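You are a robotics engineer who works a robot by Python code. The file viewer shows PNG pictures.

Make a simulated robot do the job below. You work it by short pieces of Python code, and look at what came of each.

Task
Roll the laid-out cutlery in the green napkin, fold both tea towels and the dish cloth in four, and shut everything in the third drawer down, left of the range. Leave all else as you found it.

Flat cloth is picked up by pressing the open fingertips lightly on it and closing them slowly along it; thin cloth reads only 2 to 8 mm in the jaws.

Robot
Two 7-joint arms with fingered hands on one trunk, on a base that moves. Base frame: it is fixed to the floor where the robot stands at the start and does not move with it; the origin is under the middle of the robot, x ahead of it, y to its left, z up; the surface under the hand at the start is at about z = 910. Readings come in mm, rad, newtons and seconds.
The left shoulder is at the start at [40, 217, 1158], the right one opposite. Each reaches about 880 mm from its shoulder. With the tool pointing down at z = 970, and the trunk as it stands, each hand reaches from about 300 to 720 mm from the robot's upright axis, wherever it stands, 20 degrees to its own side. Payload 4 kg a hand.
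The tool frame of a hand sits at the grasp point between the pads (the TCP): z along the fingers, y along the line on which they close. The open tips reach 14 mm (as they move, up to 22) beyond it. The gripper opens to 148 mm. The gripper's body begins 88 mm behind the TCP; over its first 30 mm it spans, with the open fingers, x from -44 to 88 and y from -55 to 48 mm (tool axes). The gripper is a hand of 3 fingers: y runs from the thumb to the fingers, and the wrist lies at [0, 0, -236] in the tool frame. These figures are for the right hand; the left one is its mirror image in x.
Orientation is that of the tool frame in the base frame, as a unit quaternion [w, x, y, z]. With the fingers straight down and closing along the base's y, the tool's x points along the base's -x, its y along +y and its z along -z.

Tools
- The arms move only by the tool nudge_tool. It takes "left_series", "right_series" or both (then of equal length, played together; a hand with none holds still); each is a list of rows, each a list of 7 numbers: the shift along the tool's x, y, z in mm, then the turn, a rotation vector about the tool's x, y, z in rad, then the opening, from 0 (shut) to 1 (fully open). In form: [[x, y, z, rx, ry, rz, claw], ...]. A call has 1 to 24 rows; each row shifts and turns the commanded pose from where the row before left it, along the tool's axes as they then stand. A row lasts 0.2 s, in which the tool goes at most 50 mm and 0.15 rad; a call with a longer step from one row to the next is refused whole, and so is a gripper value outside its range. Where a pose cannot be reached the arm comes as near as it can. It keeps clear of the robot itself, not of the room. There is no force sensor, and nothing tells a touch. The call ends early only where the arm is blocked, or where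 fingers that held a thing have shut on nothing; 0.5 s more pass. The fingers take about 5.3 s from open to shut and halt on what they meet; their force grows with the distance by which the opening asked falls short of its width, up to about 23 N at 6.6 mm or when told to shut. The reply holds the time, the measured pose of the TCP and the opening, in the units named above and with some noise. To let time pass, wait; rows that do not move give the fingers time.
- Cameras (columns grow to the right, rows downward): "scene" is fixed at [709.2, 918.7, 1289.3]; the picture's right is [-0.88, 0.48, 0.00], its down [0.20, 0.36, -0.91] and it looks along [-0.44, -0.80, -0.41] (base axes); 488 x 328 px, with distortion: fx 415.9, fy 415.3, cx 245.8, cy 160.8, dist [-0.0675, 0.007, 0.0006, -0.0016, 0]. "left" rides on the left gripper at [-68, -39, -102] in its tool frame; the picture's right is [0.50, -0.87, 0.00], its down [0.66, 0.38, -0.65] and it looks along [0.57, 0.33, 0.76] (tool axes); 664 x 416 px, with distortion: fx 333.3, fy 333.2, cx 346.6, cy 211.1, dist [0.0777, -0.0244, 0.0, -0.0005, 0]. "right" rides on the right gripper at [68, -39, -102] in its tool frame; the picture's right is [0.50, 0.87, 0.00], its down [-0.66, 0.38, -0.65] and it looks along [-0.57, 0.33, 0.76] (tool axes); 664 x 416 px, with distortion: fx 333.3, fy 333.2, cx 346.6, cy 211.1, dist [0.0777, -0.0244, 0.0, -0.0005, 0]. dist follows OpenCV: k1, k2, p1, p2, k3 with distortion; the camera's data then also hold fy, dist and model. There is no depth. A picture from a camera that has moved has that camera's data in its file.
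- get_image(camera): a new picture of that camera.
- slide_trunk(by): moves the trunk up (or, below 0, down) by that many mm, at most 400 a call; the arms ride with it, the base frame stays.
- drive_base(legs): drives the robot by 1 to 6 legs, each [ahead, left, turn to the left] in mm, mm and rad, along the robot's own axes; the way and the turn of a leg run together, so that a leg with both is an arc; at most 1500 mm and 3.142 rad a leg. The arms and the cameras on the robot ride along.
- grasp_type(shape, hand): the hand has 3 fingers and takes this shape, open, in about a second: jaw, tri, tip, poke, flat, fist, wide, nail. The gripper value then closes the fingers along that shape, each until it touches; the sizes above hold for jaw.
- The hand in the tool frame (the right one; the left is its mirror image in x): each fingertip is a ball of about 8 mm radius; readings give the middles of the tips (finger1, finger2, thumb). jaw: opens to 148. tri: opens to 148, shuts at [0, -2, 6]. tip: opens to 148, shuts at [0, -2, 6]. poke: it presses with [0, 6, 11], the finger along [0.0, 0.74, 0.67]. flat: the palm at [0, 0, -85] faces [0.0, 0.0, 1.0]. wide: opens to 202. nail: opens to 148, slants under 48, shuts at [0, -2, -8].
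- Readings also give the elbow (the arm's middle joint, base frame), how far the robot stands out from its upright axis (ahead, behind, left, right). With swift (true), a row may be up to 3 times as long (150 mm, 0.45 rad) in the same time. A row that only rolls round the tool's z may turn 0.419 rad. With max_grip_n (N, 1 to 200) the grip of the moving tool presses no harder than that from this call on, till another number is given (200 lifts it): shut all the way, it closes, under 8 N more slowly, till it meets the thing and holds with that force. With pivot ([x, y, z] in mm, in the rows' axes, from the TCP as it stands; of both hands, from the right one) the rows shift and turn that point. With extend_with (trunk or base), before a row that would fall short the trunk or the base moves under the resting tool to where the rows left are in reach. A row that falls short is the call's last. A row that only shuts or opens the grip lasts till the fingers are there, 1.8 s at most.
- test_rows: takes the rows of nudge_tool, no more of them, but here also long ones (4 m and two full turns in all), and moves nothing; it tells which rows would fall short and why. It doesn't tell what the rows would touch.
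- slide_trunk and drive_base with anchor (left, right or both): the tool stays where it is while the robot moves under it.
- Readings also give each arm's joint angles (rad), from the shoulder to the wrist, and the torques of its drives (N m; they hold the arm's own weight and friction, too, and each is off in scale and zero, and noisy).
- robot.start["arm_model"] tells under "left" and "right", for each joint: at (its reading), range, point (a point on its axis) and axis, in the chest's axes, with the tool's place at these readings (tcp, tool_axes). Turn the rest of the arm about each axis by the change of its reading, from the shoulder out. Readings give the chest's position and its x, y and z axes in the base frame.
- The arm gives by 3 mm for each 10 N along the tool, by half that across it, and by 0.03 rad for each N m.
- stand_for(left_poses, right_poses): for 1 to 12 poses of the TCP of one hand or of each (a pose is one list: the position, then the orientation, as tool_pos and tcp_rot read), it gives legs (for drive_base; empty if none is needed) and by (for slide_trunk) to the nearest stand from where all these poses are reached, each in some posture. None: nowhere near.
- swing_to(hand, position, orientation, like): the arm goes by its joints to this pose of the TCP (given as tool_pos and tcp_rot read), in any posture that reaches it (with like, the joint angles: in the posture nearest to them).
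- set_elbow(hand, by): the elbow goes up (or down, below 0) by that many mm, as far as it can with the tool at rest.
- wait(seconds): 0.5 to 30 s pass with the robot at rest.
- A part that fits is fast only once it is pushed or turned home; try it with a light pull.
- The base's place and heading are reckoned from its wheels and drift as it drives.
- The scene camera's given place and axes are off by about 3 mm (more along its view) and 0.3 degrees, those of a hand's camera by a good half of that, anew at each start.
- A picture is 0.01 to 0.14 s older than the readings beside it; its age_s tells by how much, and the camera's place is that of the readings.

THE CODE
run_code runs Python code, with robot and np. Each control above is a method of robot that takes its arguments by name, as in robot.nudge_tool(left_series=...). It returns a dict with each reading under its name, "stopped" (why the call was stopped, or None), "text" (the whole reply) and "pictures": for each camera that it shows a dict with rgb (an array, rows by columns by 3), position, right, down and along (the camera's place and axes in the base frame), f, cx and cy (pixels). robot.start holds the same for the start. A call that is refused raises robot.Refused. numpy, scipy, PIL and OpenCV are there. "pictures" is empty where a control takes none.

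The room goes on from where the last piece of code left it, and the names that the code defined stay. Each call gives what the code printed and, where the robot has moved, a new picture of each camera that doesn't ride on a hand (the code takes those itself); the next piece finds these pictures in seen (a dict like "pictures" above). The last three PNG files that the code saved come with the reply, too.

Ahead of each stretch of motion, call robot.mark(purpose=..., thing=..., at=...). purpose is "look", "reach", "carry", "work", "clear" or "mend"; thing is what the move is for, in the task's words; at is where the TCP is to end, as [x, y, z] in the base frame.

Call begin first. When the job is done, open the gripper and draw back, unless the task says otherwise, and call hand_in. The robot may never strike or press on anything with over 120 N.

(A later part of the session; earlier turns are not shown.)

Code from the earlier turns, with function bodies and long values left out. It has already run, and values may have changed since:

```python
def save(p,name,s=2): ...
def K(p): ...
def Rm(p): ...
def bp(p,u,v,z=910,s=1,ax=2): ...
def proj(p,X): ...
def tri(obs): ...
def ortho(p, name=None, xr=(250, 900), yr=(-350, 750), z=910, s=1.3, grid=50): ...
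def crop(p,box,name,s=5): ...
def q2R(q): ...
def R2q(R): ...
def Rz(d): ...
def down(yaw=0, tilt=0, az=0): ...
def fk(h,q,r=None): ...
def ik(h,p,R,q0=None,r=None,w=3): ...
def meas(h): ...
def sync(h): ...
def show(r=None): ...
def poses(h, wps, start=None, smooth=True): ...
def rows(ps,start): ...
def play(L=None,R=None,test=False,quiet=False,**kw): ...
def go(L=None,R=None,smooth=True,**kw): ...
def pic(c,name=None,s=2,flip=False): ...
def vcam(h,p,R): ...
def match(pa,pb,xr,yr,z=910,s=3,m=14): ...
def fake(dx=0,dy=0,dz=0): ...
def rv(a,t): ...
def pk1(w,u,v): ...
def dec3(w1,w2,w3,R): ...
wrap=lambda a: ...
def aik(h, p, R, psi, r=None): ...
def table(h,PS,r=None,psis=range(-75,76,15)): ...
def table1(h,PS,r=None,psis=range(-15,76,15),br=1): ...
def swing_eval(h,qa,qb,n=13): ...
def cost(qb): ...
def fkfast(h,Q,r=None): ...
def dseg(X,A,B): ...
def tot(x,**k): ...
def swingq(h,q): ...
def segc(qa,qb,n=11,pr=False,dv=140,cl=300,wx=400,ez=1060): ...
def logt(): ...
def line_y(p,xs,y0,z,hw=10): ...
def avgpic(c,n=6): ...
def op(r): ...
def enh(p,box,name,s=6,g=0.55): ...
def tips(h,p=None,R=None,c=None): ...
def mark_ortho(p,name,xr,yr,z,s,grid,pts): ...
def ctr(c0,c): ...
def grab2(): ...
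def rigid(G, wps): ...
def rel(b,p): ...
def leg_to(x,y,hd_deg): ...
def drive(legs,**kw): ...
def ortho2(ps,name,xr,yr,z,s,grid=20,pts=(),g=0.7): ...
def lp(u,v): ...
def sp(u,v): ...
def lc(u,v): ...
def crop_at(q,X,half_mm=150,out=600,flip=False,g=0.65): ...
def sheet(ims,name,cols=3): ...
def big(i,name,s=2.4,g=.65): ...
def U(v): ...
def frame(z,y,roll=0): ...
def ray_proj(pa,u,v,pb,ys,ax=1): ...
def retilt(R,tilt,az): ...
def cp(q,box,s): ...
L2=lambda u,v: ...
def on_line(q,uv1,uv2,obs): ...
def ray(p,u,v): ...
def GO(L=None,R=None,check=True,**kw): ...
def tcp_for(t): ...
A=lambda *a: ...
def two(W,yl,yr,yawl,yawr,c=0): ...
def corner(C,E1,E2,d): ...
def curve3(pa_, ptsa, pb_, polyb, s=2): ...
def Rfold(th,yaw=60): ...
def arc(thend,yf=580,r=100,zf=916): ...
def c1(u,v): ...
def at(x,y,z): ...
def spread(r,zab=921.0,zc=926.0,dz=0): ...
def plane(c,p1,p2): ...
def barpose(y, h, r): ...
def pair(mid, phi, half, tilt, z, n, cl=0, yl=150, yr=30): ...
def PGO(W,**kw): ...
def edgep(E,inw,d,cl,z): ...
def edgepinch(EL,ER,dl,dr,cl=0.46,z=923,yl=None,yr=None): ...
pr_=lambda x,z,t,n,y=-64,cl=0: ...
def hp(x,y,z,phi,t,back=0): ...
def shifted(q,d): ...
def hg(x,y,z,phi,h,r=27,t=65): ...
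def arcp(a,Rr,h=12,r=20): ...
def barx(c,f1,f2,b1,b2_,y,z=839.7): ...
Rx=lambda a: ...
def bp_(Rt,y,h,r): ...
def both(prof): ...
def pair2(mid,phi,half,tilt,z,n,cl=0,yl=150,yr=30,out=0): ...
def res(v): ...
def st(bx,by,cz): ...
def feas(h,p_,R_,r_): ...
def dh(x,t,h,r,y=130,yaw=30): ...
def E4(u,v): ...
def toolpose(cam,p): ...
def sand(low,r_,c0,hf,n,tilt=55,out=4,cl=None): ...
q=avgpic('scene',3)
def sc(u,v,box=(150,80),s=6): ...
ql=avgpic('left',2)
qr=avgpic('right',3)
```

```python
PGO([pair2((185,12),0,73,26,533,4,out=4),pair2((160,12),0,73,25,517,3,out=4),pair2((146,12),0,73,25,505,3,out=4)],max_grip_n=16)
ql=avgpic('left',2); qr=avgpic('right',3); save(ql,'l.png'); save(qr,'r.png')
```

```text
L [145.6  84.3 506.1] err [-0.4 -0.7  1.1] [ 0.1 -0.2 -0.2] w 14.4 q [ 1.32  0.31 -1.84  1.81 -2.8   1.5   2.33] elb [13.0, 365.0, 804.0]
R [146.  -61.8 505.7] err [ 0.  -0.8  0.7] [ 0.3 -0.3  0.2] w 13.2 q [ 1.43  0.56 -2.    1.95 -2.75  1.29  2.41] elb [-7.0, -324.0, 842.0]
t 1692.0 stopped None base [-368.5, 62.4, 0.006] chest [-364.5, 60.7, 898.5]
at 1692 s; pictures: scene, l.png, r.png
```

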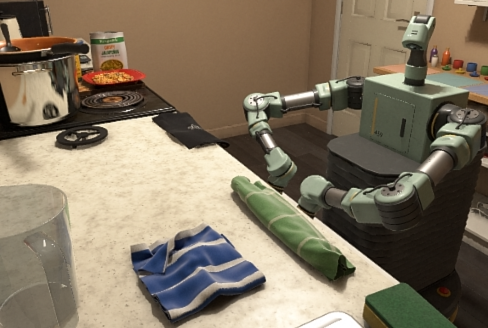

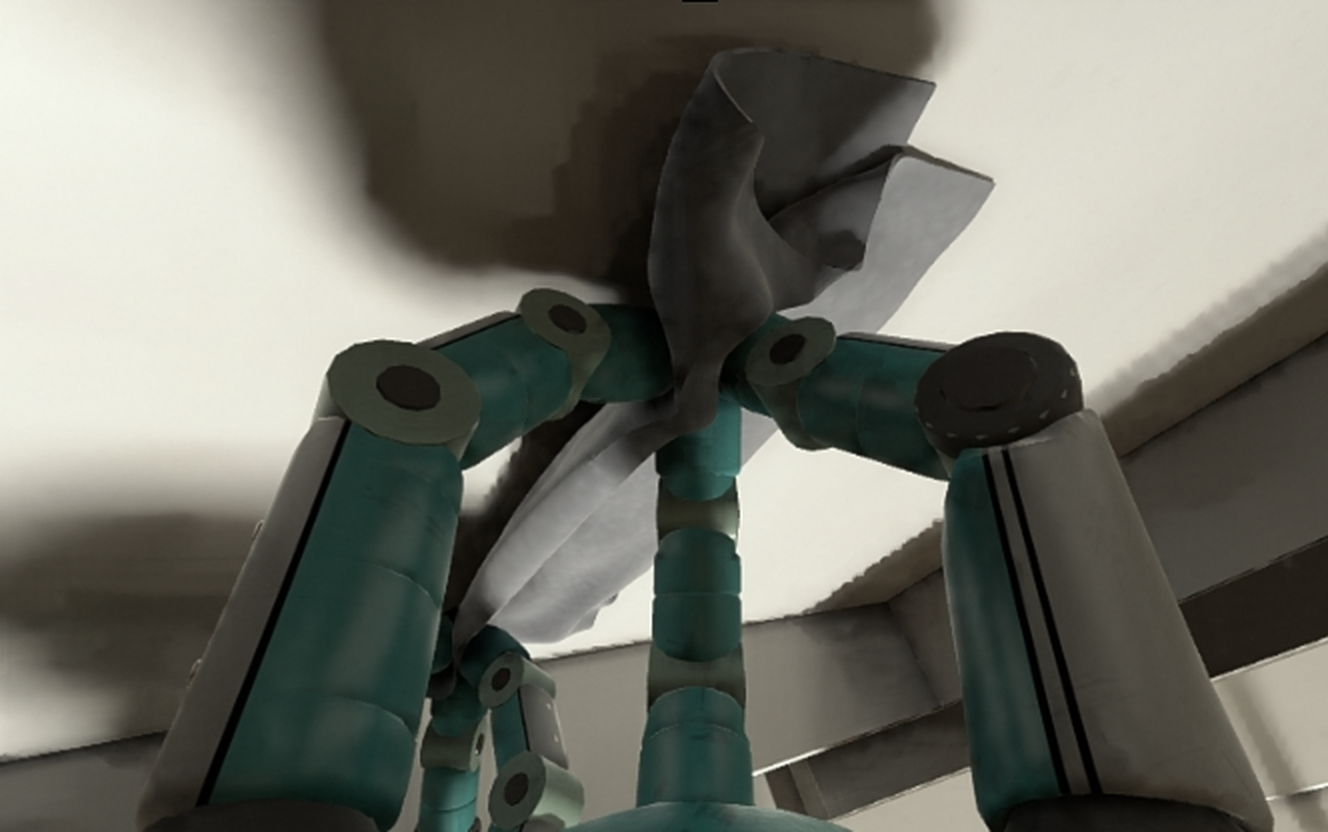

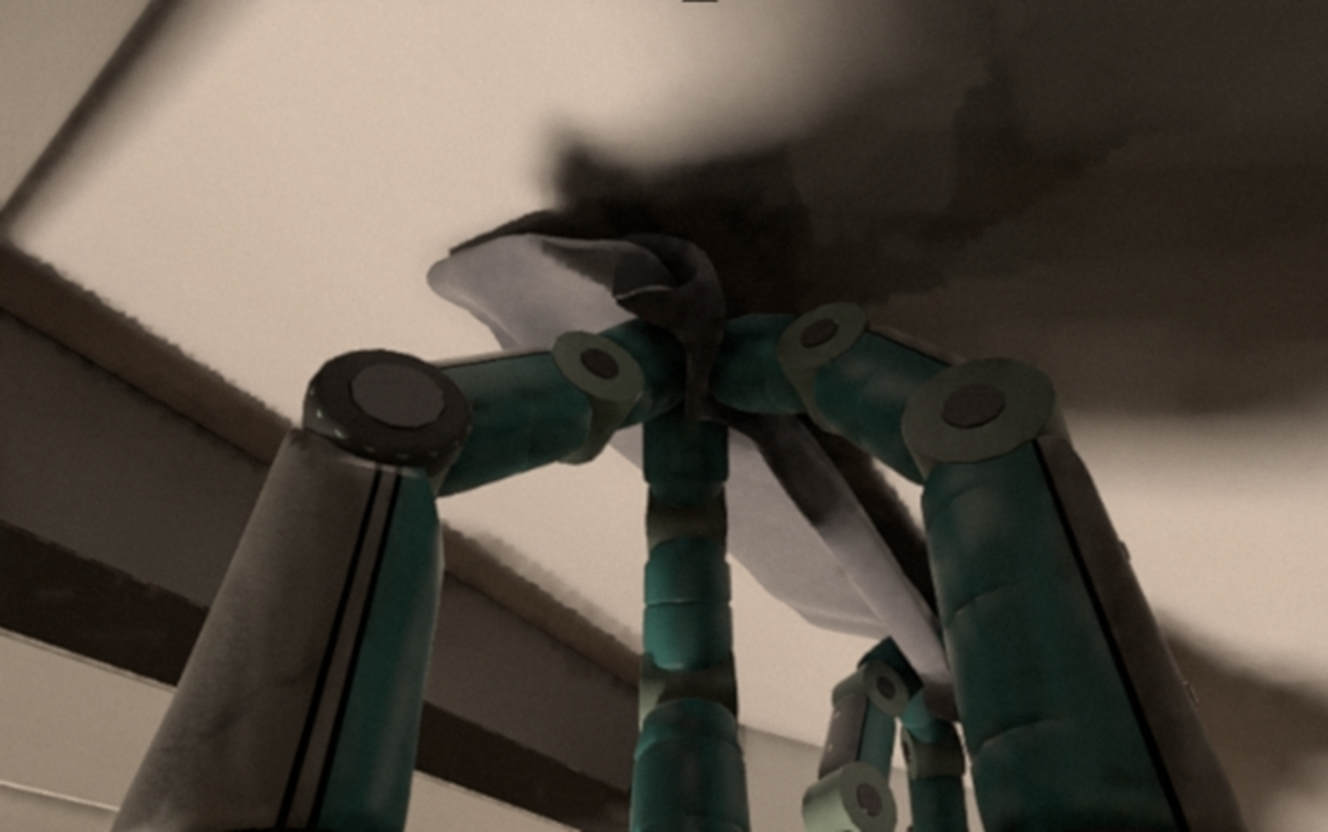

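```python
robot.mark(purpose='clear',thing='grey tea towel',at=[150,0,660])
PGO([pair2((138,12),0,73,25,514,7,cl=0.28,out=4),pair2((134,12),0,74,25,545,3,cl=0.3,out=4),pair2((150,0),0,82,26,660,4,cl=0.34,out=2)])
ql=avgpic('left',3); qr=avgpic('right',4); save(ql,'l.png'); save(qr,'r.png')
```

```text
L [150.2  82.5 660.6] err [0.2 0.5 0.6] [ 0.1 -0.3 -0.2] w 49.0 q [ 1.63  0.32 -1.73  1.95 -2.56  1.71  2.22] elb [25.0, 366.0, 917.0]
R [149.5 -82.2 660.7] err [-0.5 -0.2  0.7] [ 0.  -0.3  0.1] w 49.4 q [ 1.79  0.64 -1.94  2.12 -2.45  1.45  2.24] elb [-22.0, -349.0, 955.0]
t 1696.0 stopped None base [-368.5, 62.4, 0.006] chest [-364.5, 60.7, 897.9]
at 1696 s; pictures: scene, l.png, r.png
```

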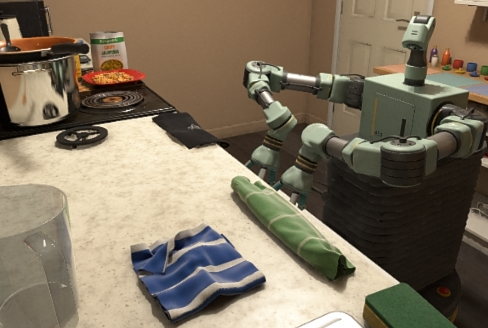

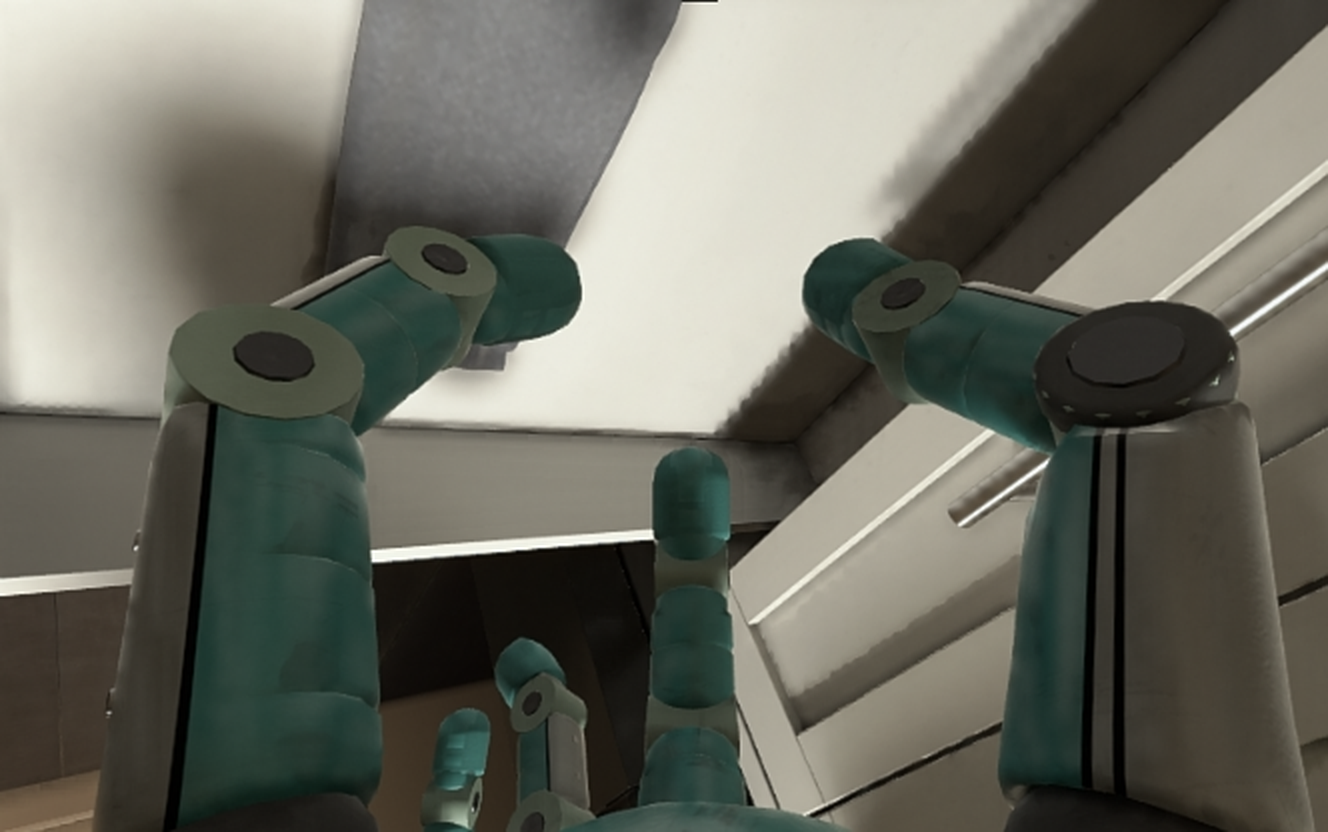

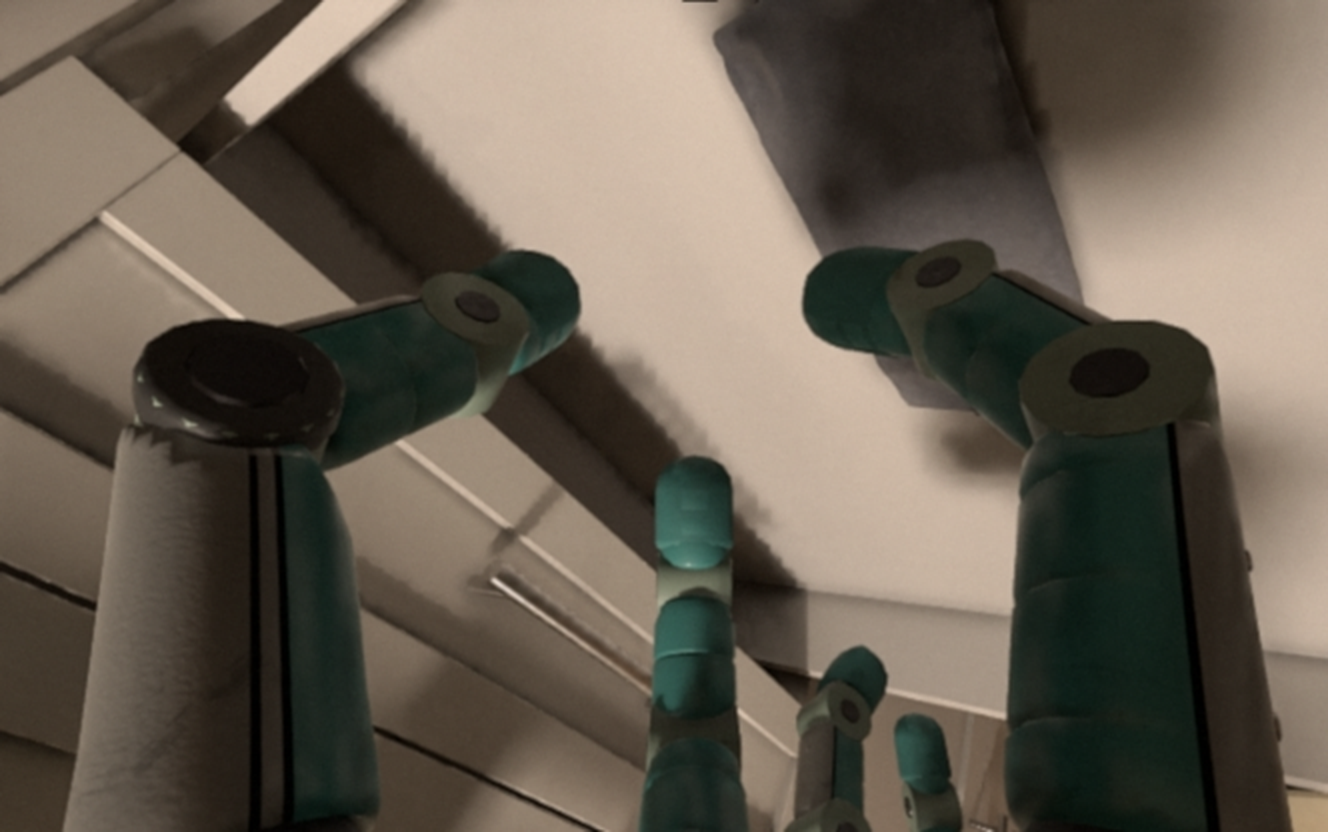

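```python
ortho2([ql,qr],'o.png',(20,330),(-150,200),492,2)
robot.mark(purpose='reach',thing='black tea towel',at=[250,-49,950])
PGO([pair2((185,-25),0,86,36,830,5,cl=0.38,out=2),pair2((248,-49),0,90,52,948,5,cl=0.42,out=3)])
ql=avgpic('left',4); qr=avgpic('right',6); enh(ql,(0,0,664,416),'l.png',2,0.65); enh(qr,(0,0,664,416),'r.png',2,0.55)
```

```text
L [248.6  41.5 948.9] err [0.6 0.5 0.9] [-0.   0.2 -0. ] w 60.2 q [ 2.06  0.19 -1.59  1.62 -2.53  1.75  1.99] elb [-8.0, 320.0, 1069.0]
R [ 247.3 -138.6  949.4] err [-0.7  0.4  1.4] [-0.1 -0.1  0.1] w 61.2 q [ 2.2   0.75 -1.79  1.89 -2.32  1.46  1.89] elb [-90.0, -381.0, 1063.0]
t 1698.5 stopped None base [-368.5, 62.4, 0.006] chest [-364.6, 60.3, 898.4]
at 1698 s; pictures: scene, o.png, l.png, r.png
```

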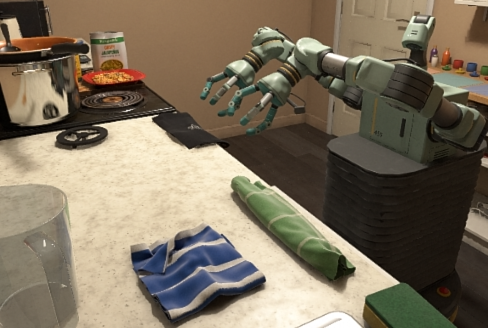

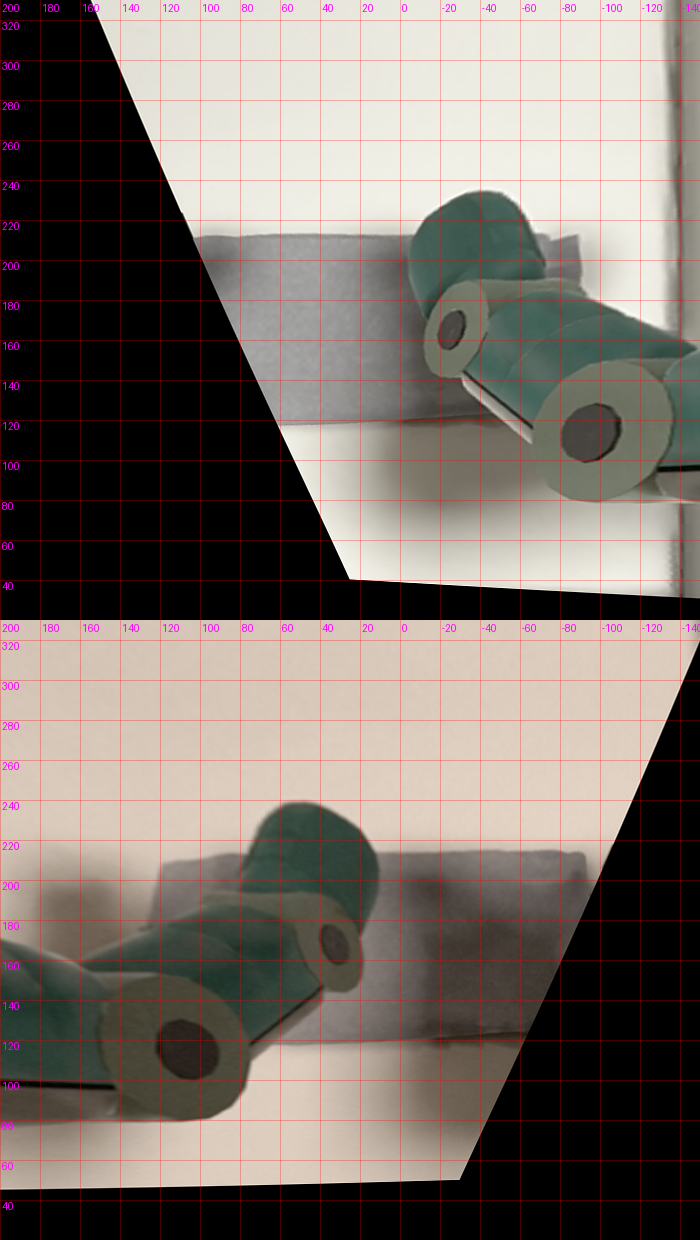

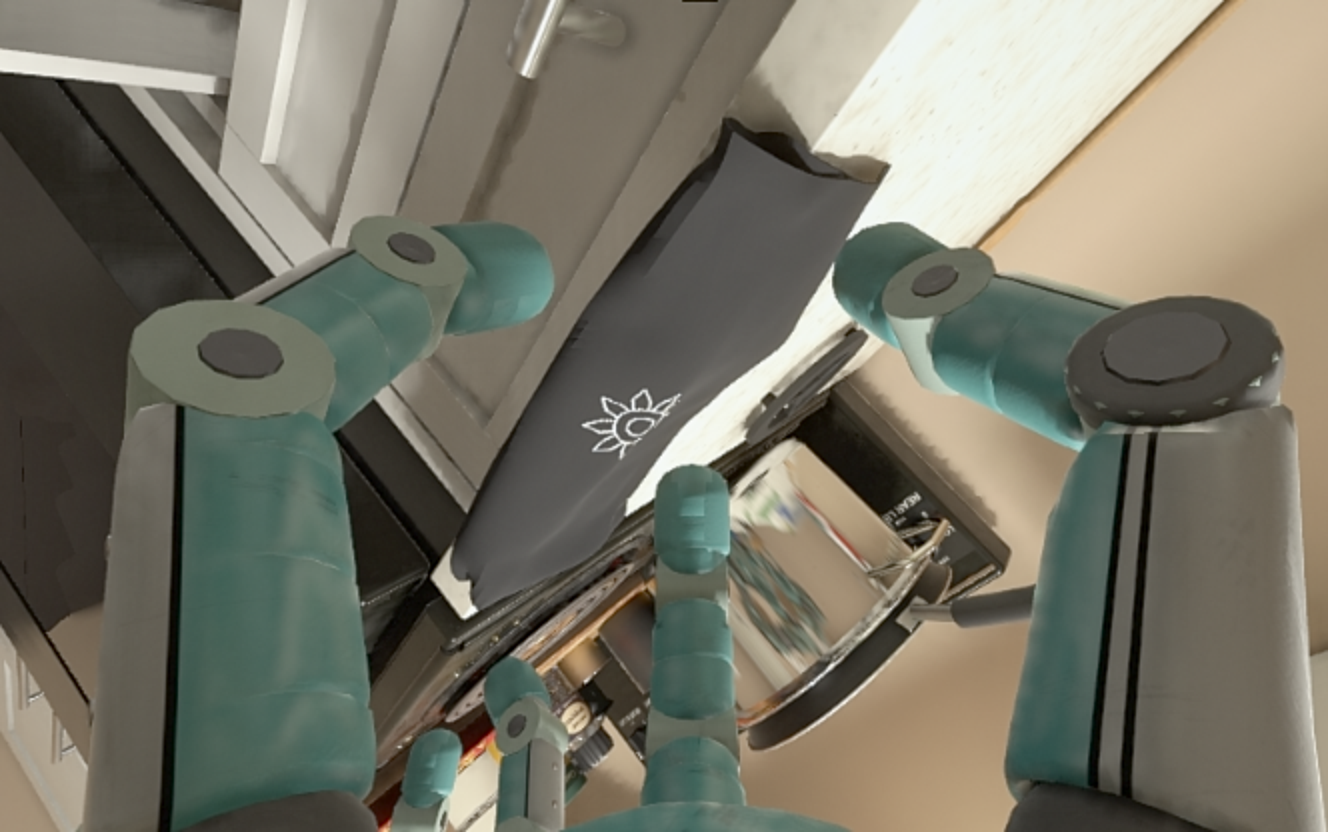

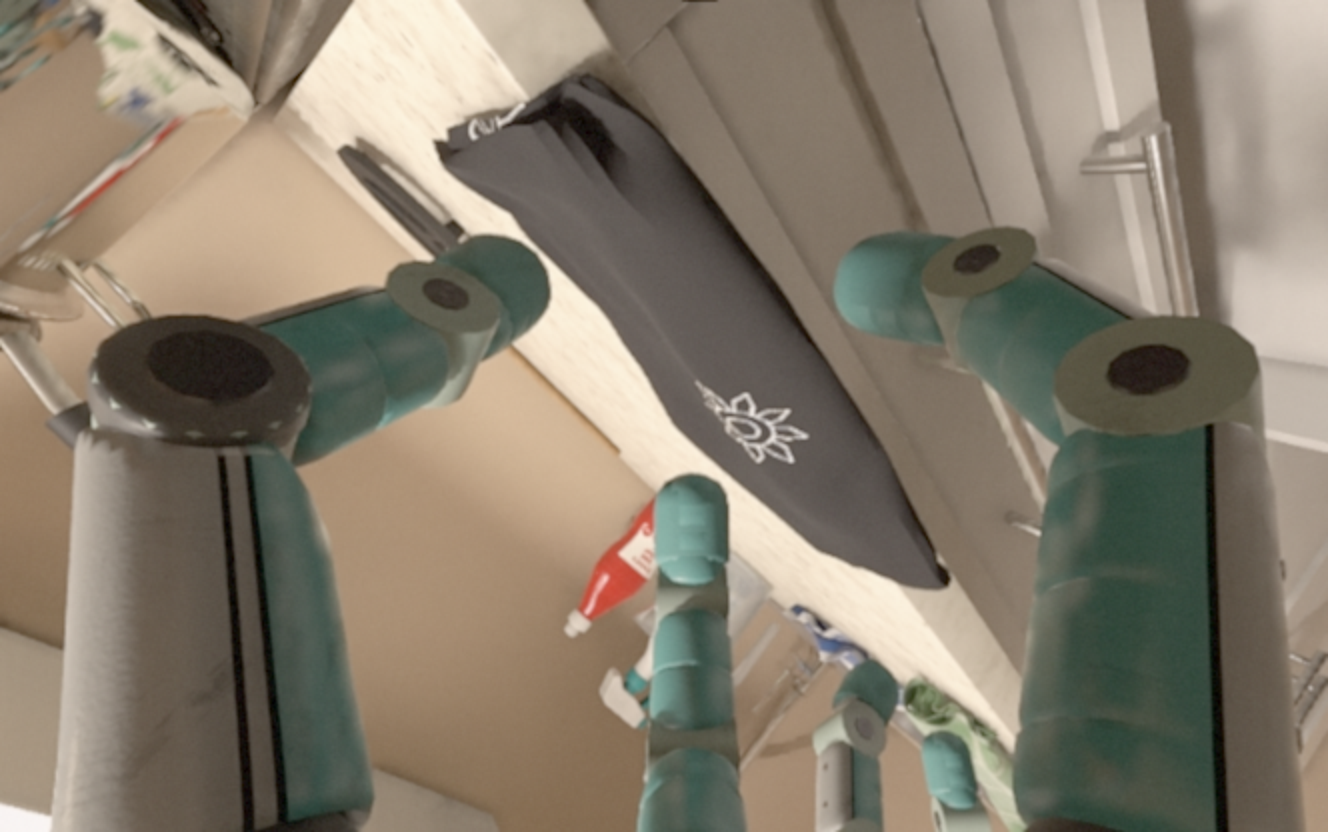

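```python
print('L corner',tri([(ql,730,120,2),(qr,945,577,2)]))
print('R corner',tri([(ql,456,570,2),(qr,580,77,2)]),tri([(ql,476,608,2),(qr,545,122,2)]))
print('emblem',tri([(ql,582,421,2),(qr,793,462,2)]),tri([(ql,679,395,2),(qr,696,381,2)]))
for x in (305,312,318):
    print(x,[np.round(bp(ql,u,v,x,2,ax=0)[1:]).tolist() for u,v in [(718,148),(660,210),(590,305),(520,420),(470,520)]])
    print(x,[np.round(bp(qr,u,v,x,2,ax=0)[1:]).tolist() for u,v in [(610,88),(680,160),(760,270),(850,390),(920,520)]])
enh(qr,(200,20,400,170),'e2.png',6,0.45); enh(ql,(280,40,460,200),'e1.png',6,0.5)
```

```text
L corner (array([301.64,  66.71, 900.9 ]), [0.9, 0.9])
R corner (array([ 320.83, -177.3 ,  899.72]), [1.9, 1.9]) (array([ 315.98, -176.47,  918.55]), [0.3, 0.3])
emblem (array([308.64, -41.03, 916.86]), [5.7, 5.7]) (array([376.11, -52.13, 912.88]), [0.2, 0.2])
305 [[59.0, 900.0], [35.0, 895.0], [-4.0, 892.0], [-62.0, 892.0], [-123.0, 897.0]]
305 [[-174.0, 904.0], [-150.0, 898.0], [-109.0, 896.0], [-49.0, 891.0], [31.0, 895.0]]
312 [[56.0, 896.0], [32.0, 891.0], [-10.0, 888.0], [-70.0, 889.0], [-133.0, 894.0]]
312 [[-173.0, 901.0], [-147.0, 895.0], [-105.0, 892.0], [-42.0, 887.0], [41.0, 892.0]]
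318 [[54.0, 893.0], [29.0, 888.0], [-14.0, 885.0], [-76.0, 885.0], [-142.0, 891.0]]
318 [[-171.0, 898.0], [-145.0, 892.0], [-101.0, 889.0], [-36.0, 884.0], [50.0, 889.0]]
at 1698 s; pictures: e2.png, e1.png
```

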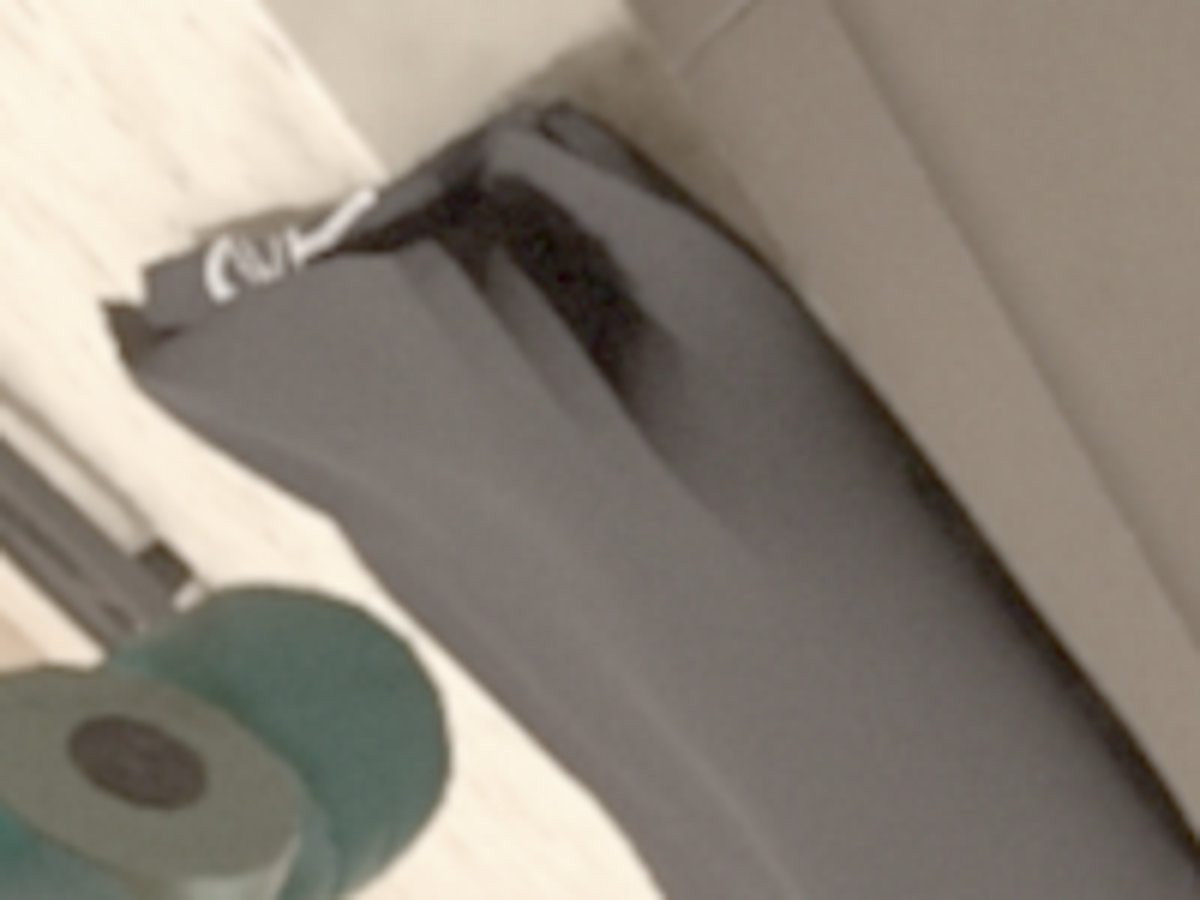

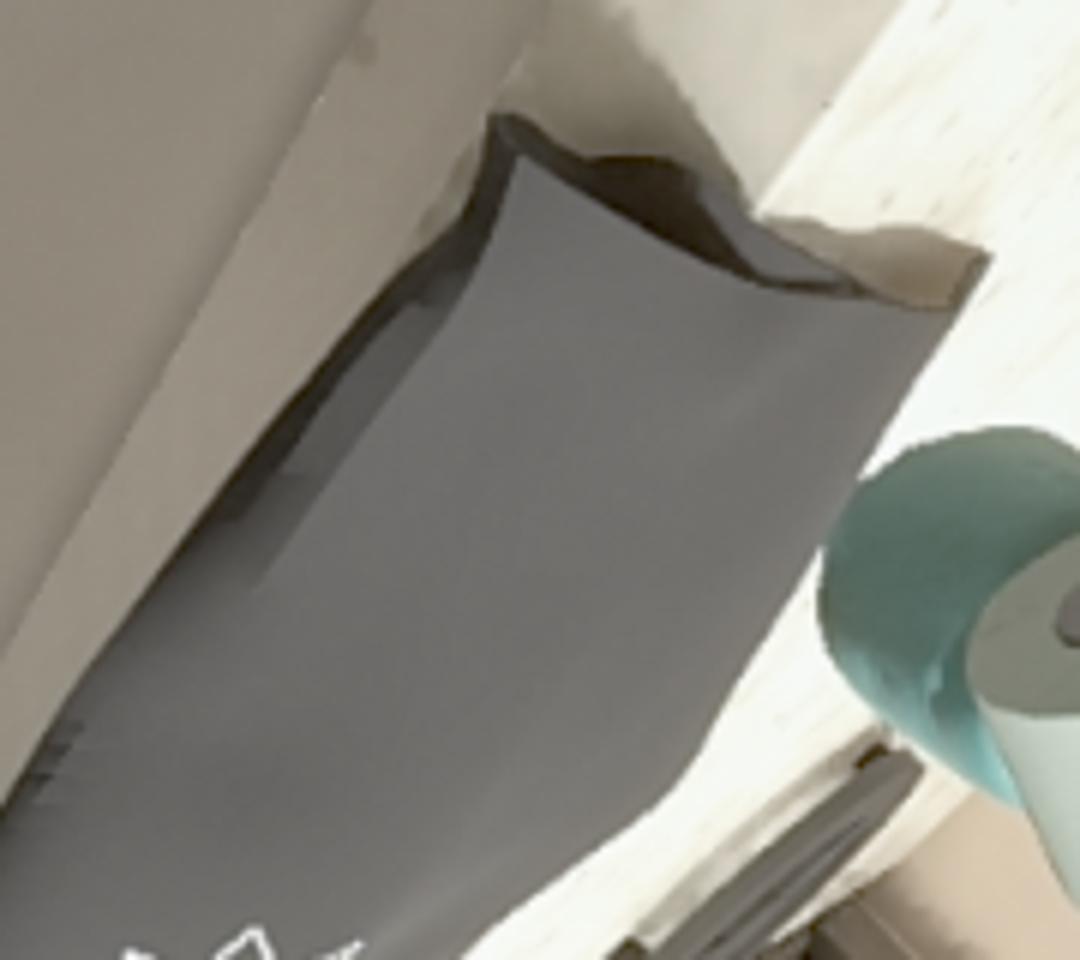

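```python
robot.mark(purpose='reach',thing='black tea towel',at=[319,-55,921])
c0=-54.5; hf=91
PGO([sand((262,879),43,c0,hf,3,tilt=57,out=3),sand((300,876),45,c0,hf,3,tilt=57,out=3),sand((318,877),44,c0,hf,3,tilt=57,out=3),sand((319,891),33,c0,hf,4,tilt=57,out=3),sand((319,903),21,c0,hf,5,tilt=56,out=3),sand((319,909),9,c0,hf,6,tilt=55,out=3,cl=0)],max_grip_n=15)
GO(L=[(None,None,0,2)],R=[(None,None,0,2)],max_grip_n=16)
ql=avgpic('left',3); qr=avgpic('right',4); enh(ql,(0,0,664,416),'l.png',2,0.65); enh(qr,(0,0,664,416),'r.png',2,0.55)
```

```text
L [320.   36.1 920.7] err [ 0.75 -0.4   0.89] [ 0.2  0.1 -0. ] w 16.8 q [ 1.98  0.13 -1.67  1.4  -2.55  1.54  2.  ] elb [8.0, 298.0, 1040.0]
R [ 318.7 -145.6  921.5] err [-0.55 -0.1   1.69] [ 0.2 -0.1  0. ] w 17.3 q [ 2.06  0.69 -1.8   1.7  -2.39  1.28  1.89] elb [-59.0, -365.0, 1035.0]
t 1704.4 stopped None base [-368.5, 62.4, 0.006] chest [-364.4, 60.2, 898.2]
L [319.9  35.9 920.8] err [ 0.65 -0.6   0.99] [ 0.2  0.1 -0. ] w 14.2 q [ 1.98  0.13 -1.67  1.4  -2.55  1.54  2.  ] elb [8.0, 298.0, 1040.0]
R [ 318.5 -145.6  921.8] err [-0.75 -0.1   1.99] [ 0.2 -0.1  0. ] w 14.2 q [ 2.06  0.69 -1.8   1.7  -2.39  1.28  1.89] elb [-59.0, -365.0, 1035.0]
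t 1705.6 stopped None base [-368.5, 62.4, 0.006] chest [-364.5, 60.2, 898.2]
at 1706 s; pictures: scene, l.png, r.png
```

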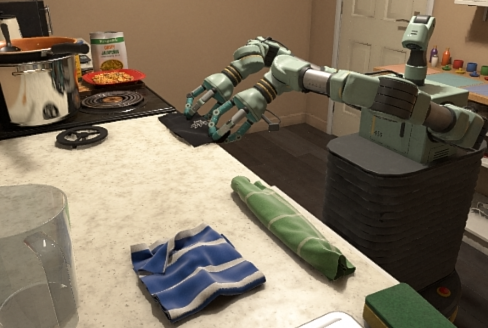

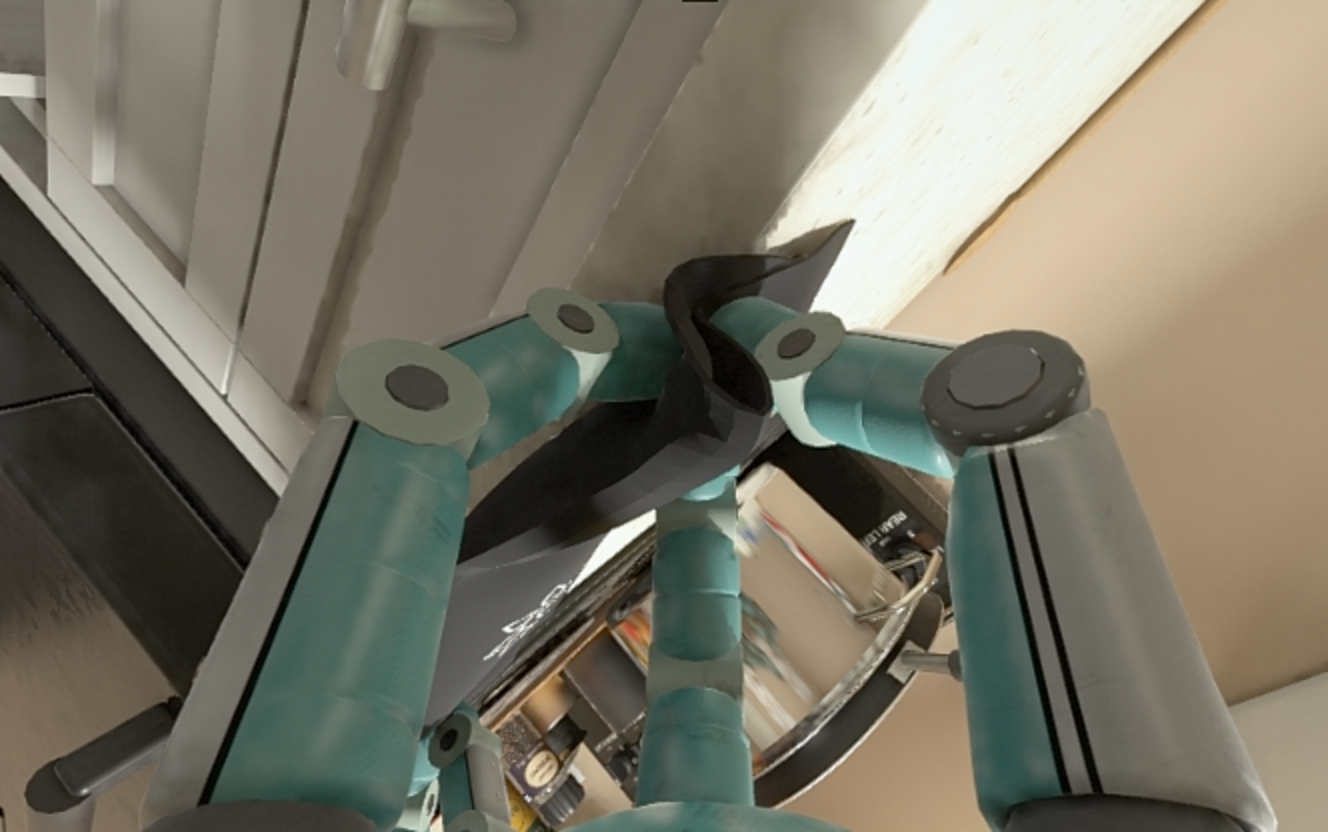

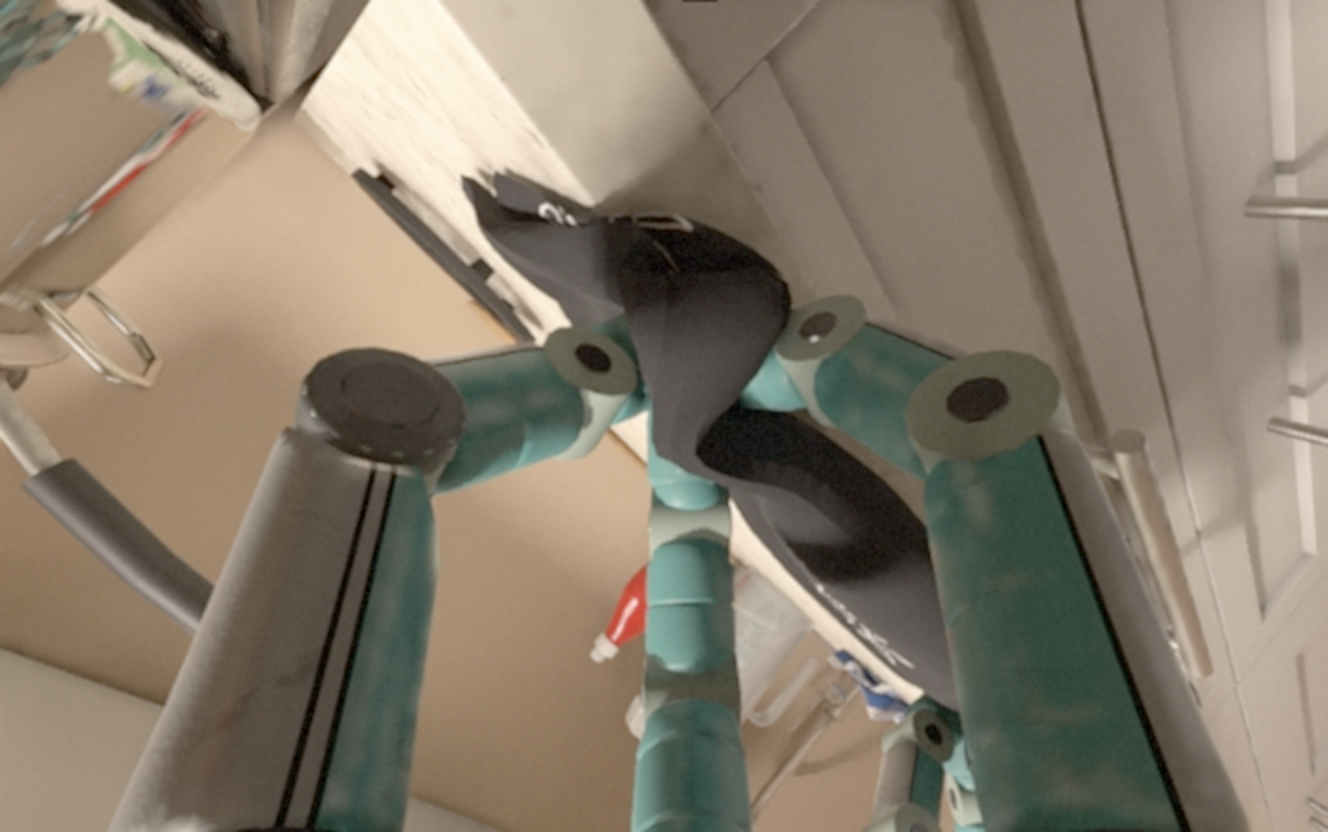

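```python
robot.mark(purpose='carry',thing='black tea towel',at=[228,-30,985])
PGO([pair2((308,c0),0,hf,52,942,3,out=3),pair2((282,c0+3),0,hf+1,42,990,4,out=3),pair2((228,-35),0,hf+2,31,988,5,out=3)],max_grip_n=16)
q=avgpic('scene',3); ql=avgpic('left',3); qr=avgpic('right',4); enh(ql,(0,0,664,416),'l.png',2,0.6); enh(qr,(0,0,664,416),'r.png',2,0.5); enh(q,(150,70,310,190),'s.png',8,0.55)
```

```text
L [228.4  58.3 989.2] err [0.4 0.3 1.2] [-0.   0.1  0.2] w 13.9 q [ 2.18  0.14 -1.58  1.22 -2.09  1.87  1.56] elb [-30.0, 301.0, 1108.0]
R [ 227.3 -127.7  989.5] err [-0.7  0.3  1.5] [-0.1  0.   0. ] w 12.5 q [ 2.31  0.58 -1.79  1.47 -1.9   1.73  1.41] elb [-83.0, -329.0, 1109.0]
t 1708.6 stopped None base [-368.5, 62.4, 0.006] chest [-364.6, 60.3, 898.1]
at 1709 s; pictures: scene, l.png, r.png, s.png
```

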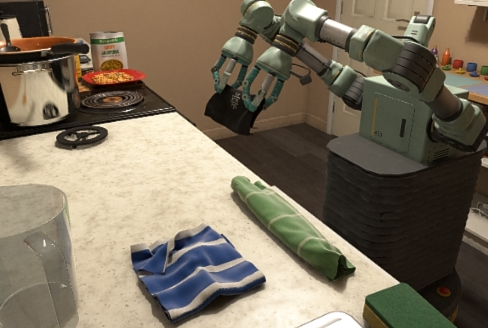

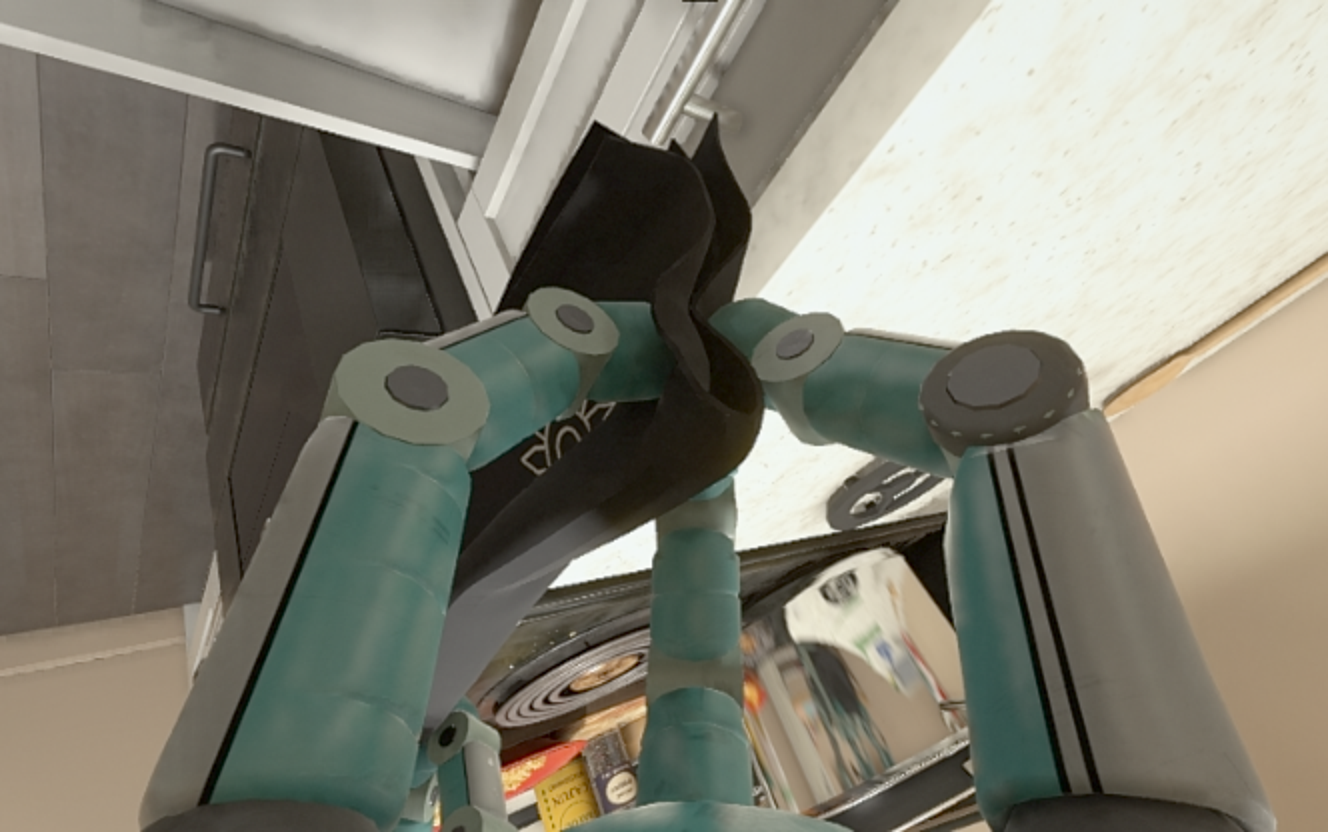

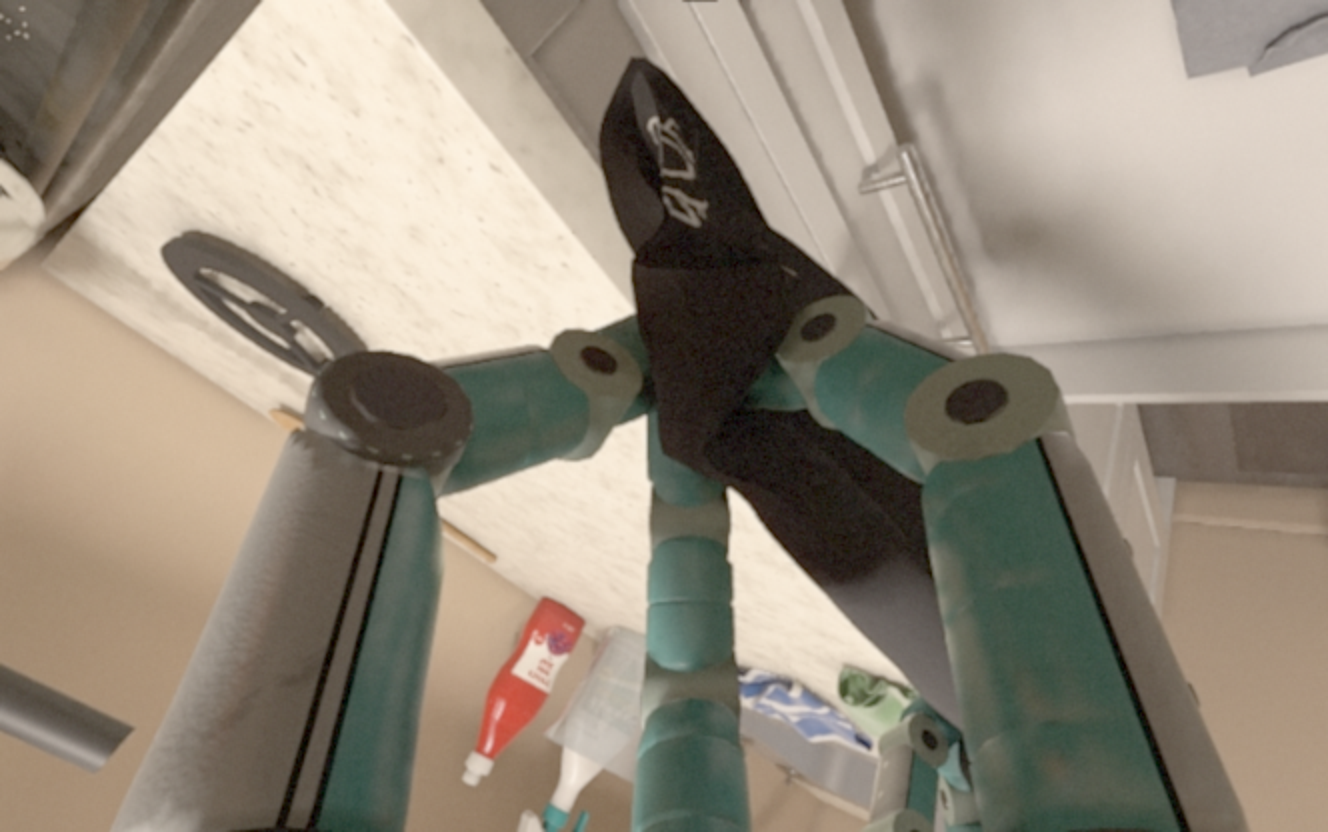

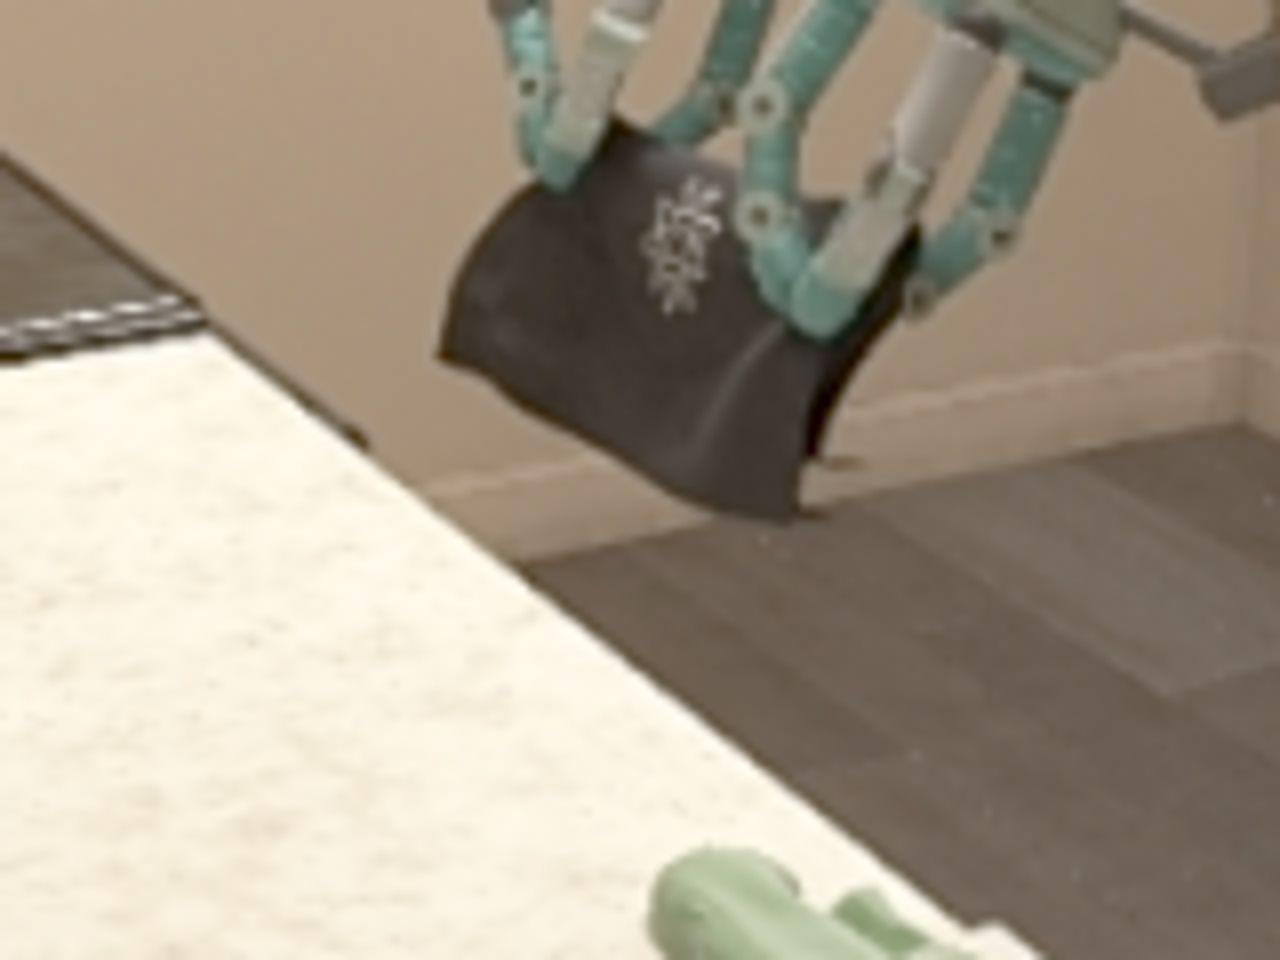

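```python
B=dict(box=(150,70),s=8)
print('far L',tri([sc(795,515,**B),(ql,716,115,2)]),'near L',tri([sc(812,455,**B),(ql,597,122,2)]),'R',tri([sc(440,355,**B),(qr,640,58,2)]))
robot.mark(purpose='carry',thing='black tea towel',at=[246,30,506])
PGO([pair2((212,-10),0,93,32,850,5,out=2),pair2((232,25),0,93,36,690,5,out=1),pair2((285,30),0,93,42,603,4,out=1),pair2((316,30),0,93,44,572,4,out=1)],max_grip_n=16)
ql=avgpic('left',3); qr=avgpic('right',4); enh(ql,(0,0,664,416),'l.png',2,0.6); enh(qr,(0,0,664,416),'r.png',2,0.5)
```

```text
far L (array([244.71,  88.68, 932.14]), [4.1, 4.1]) near L (array([223.28,  73.57, 937.23]), [4.1, 4.1]) R (array([ 256.16, -159.98,  914.51]), [5.9, 5.9])
L [316.3 123.7 572.2] err [0.3 0.7 0.2] [-0.1  0.2  0.1] w 13.9 q [ 1.46  0.29 -1.89  1.45 -2.82  1.22  2.3 ] elb [25.0, 355.0, 847.0]
R [315.7 -62.4 572.6] err [-0.3  0.6  0.6] [-0.3  0.1 -0.3] w 12.5 q [ 1.5   0.43 -1.97  1.54 -2.81  1.13  2.34] elb [15.0, -280.0, 863.0]
t 1713.6 stopped None base [-368.5, 62.4, 0.006] chest [-363.9, 60.9, 897.3]
at 1714 s; pictures: scene, l.png, r.png
```

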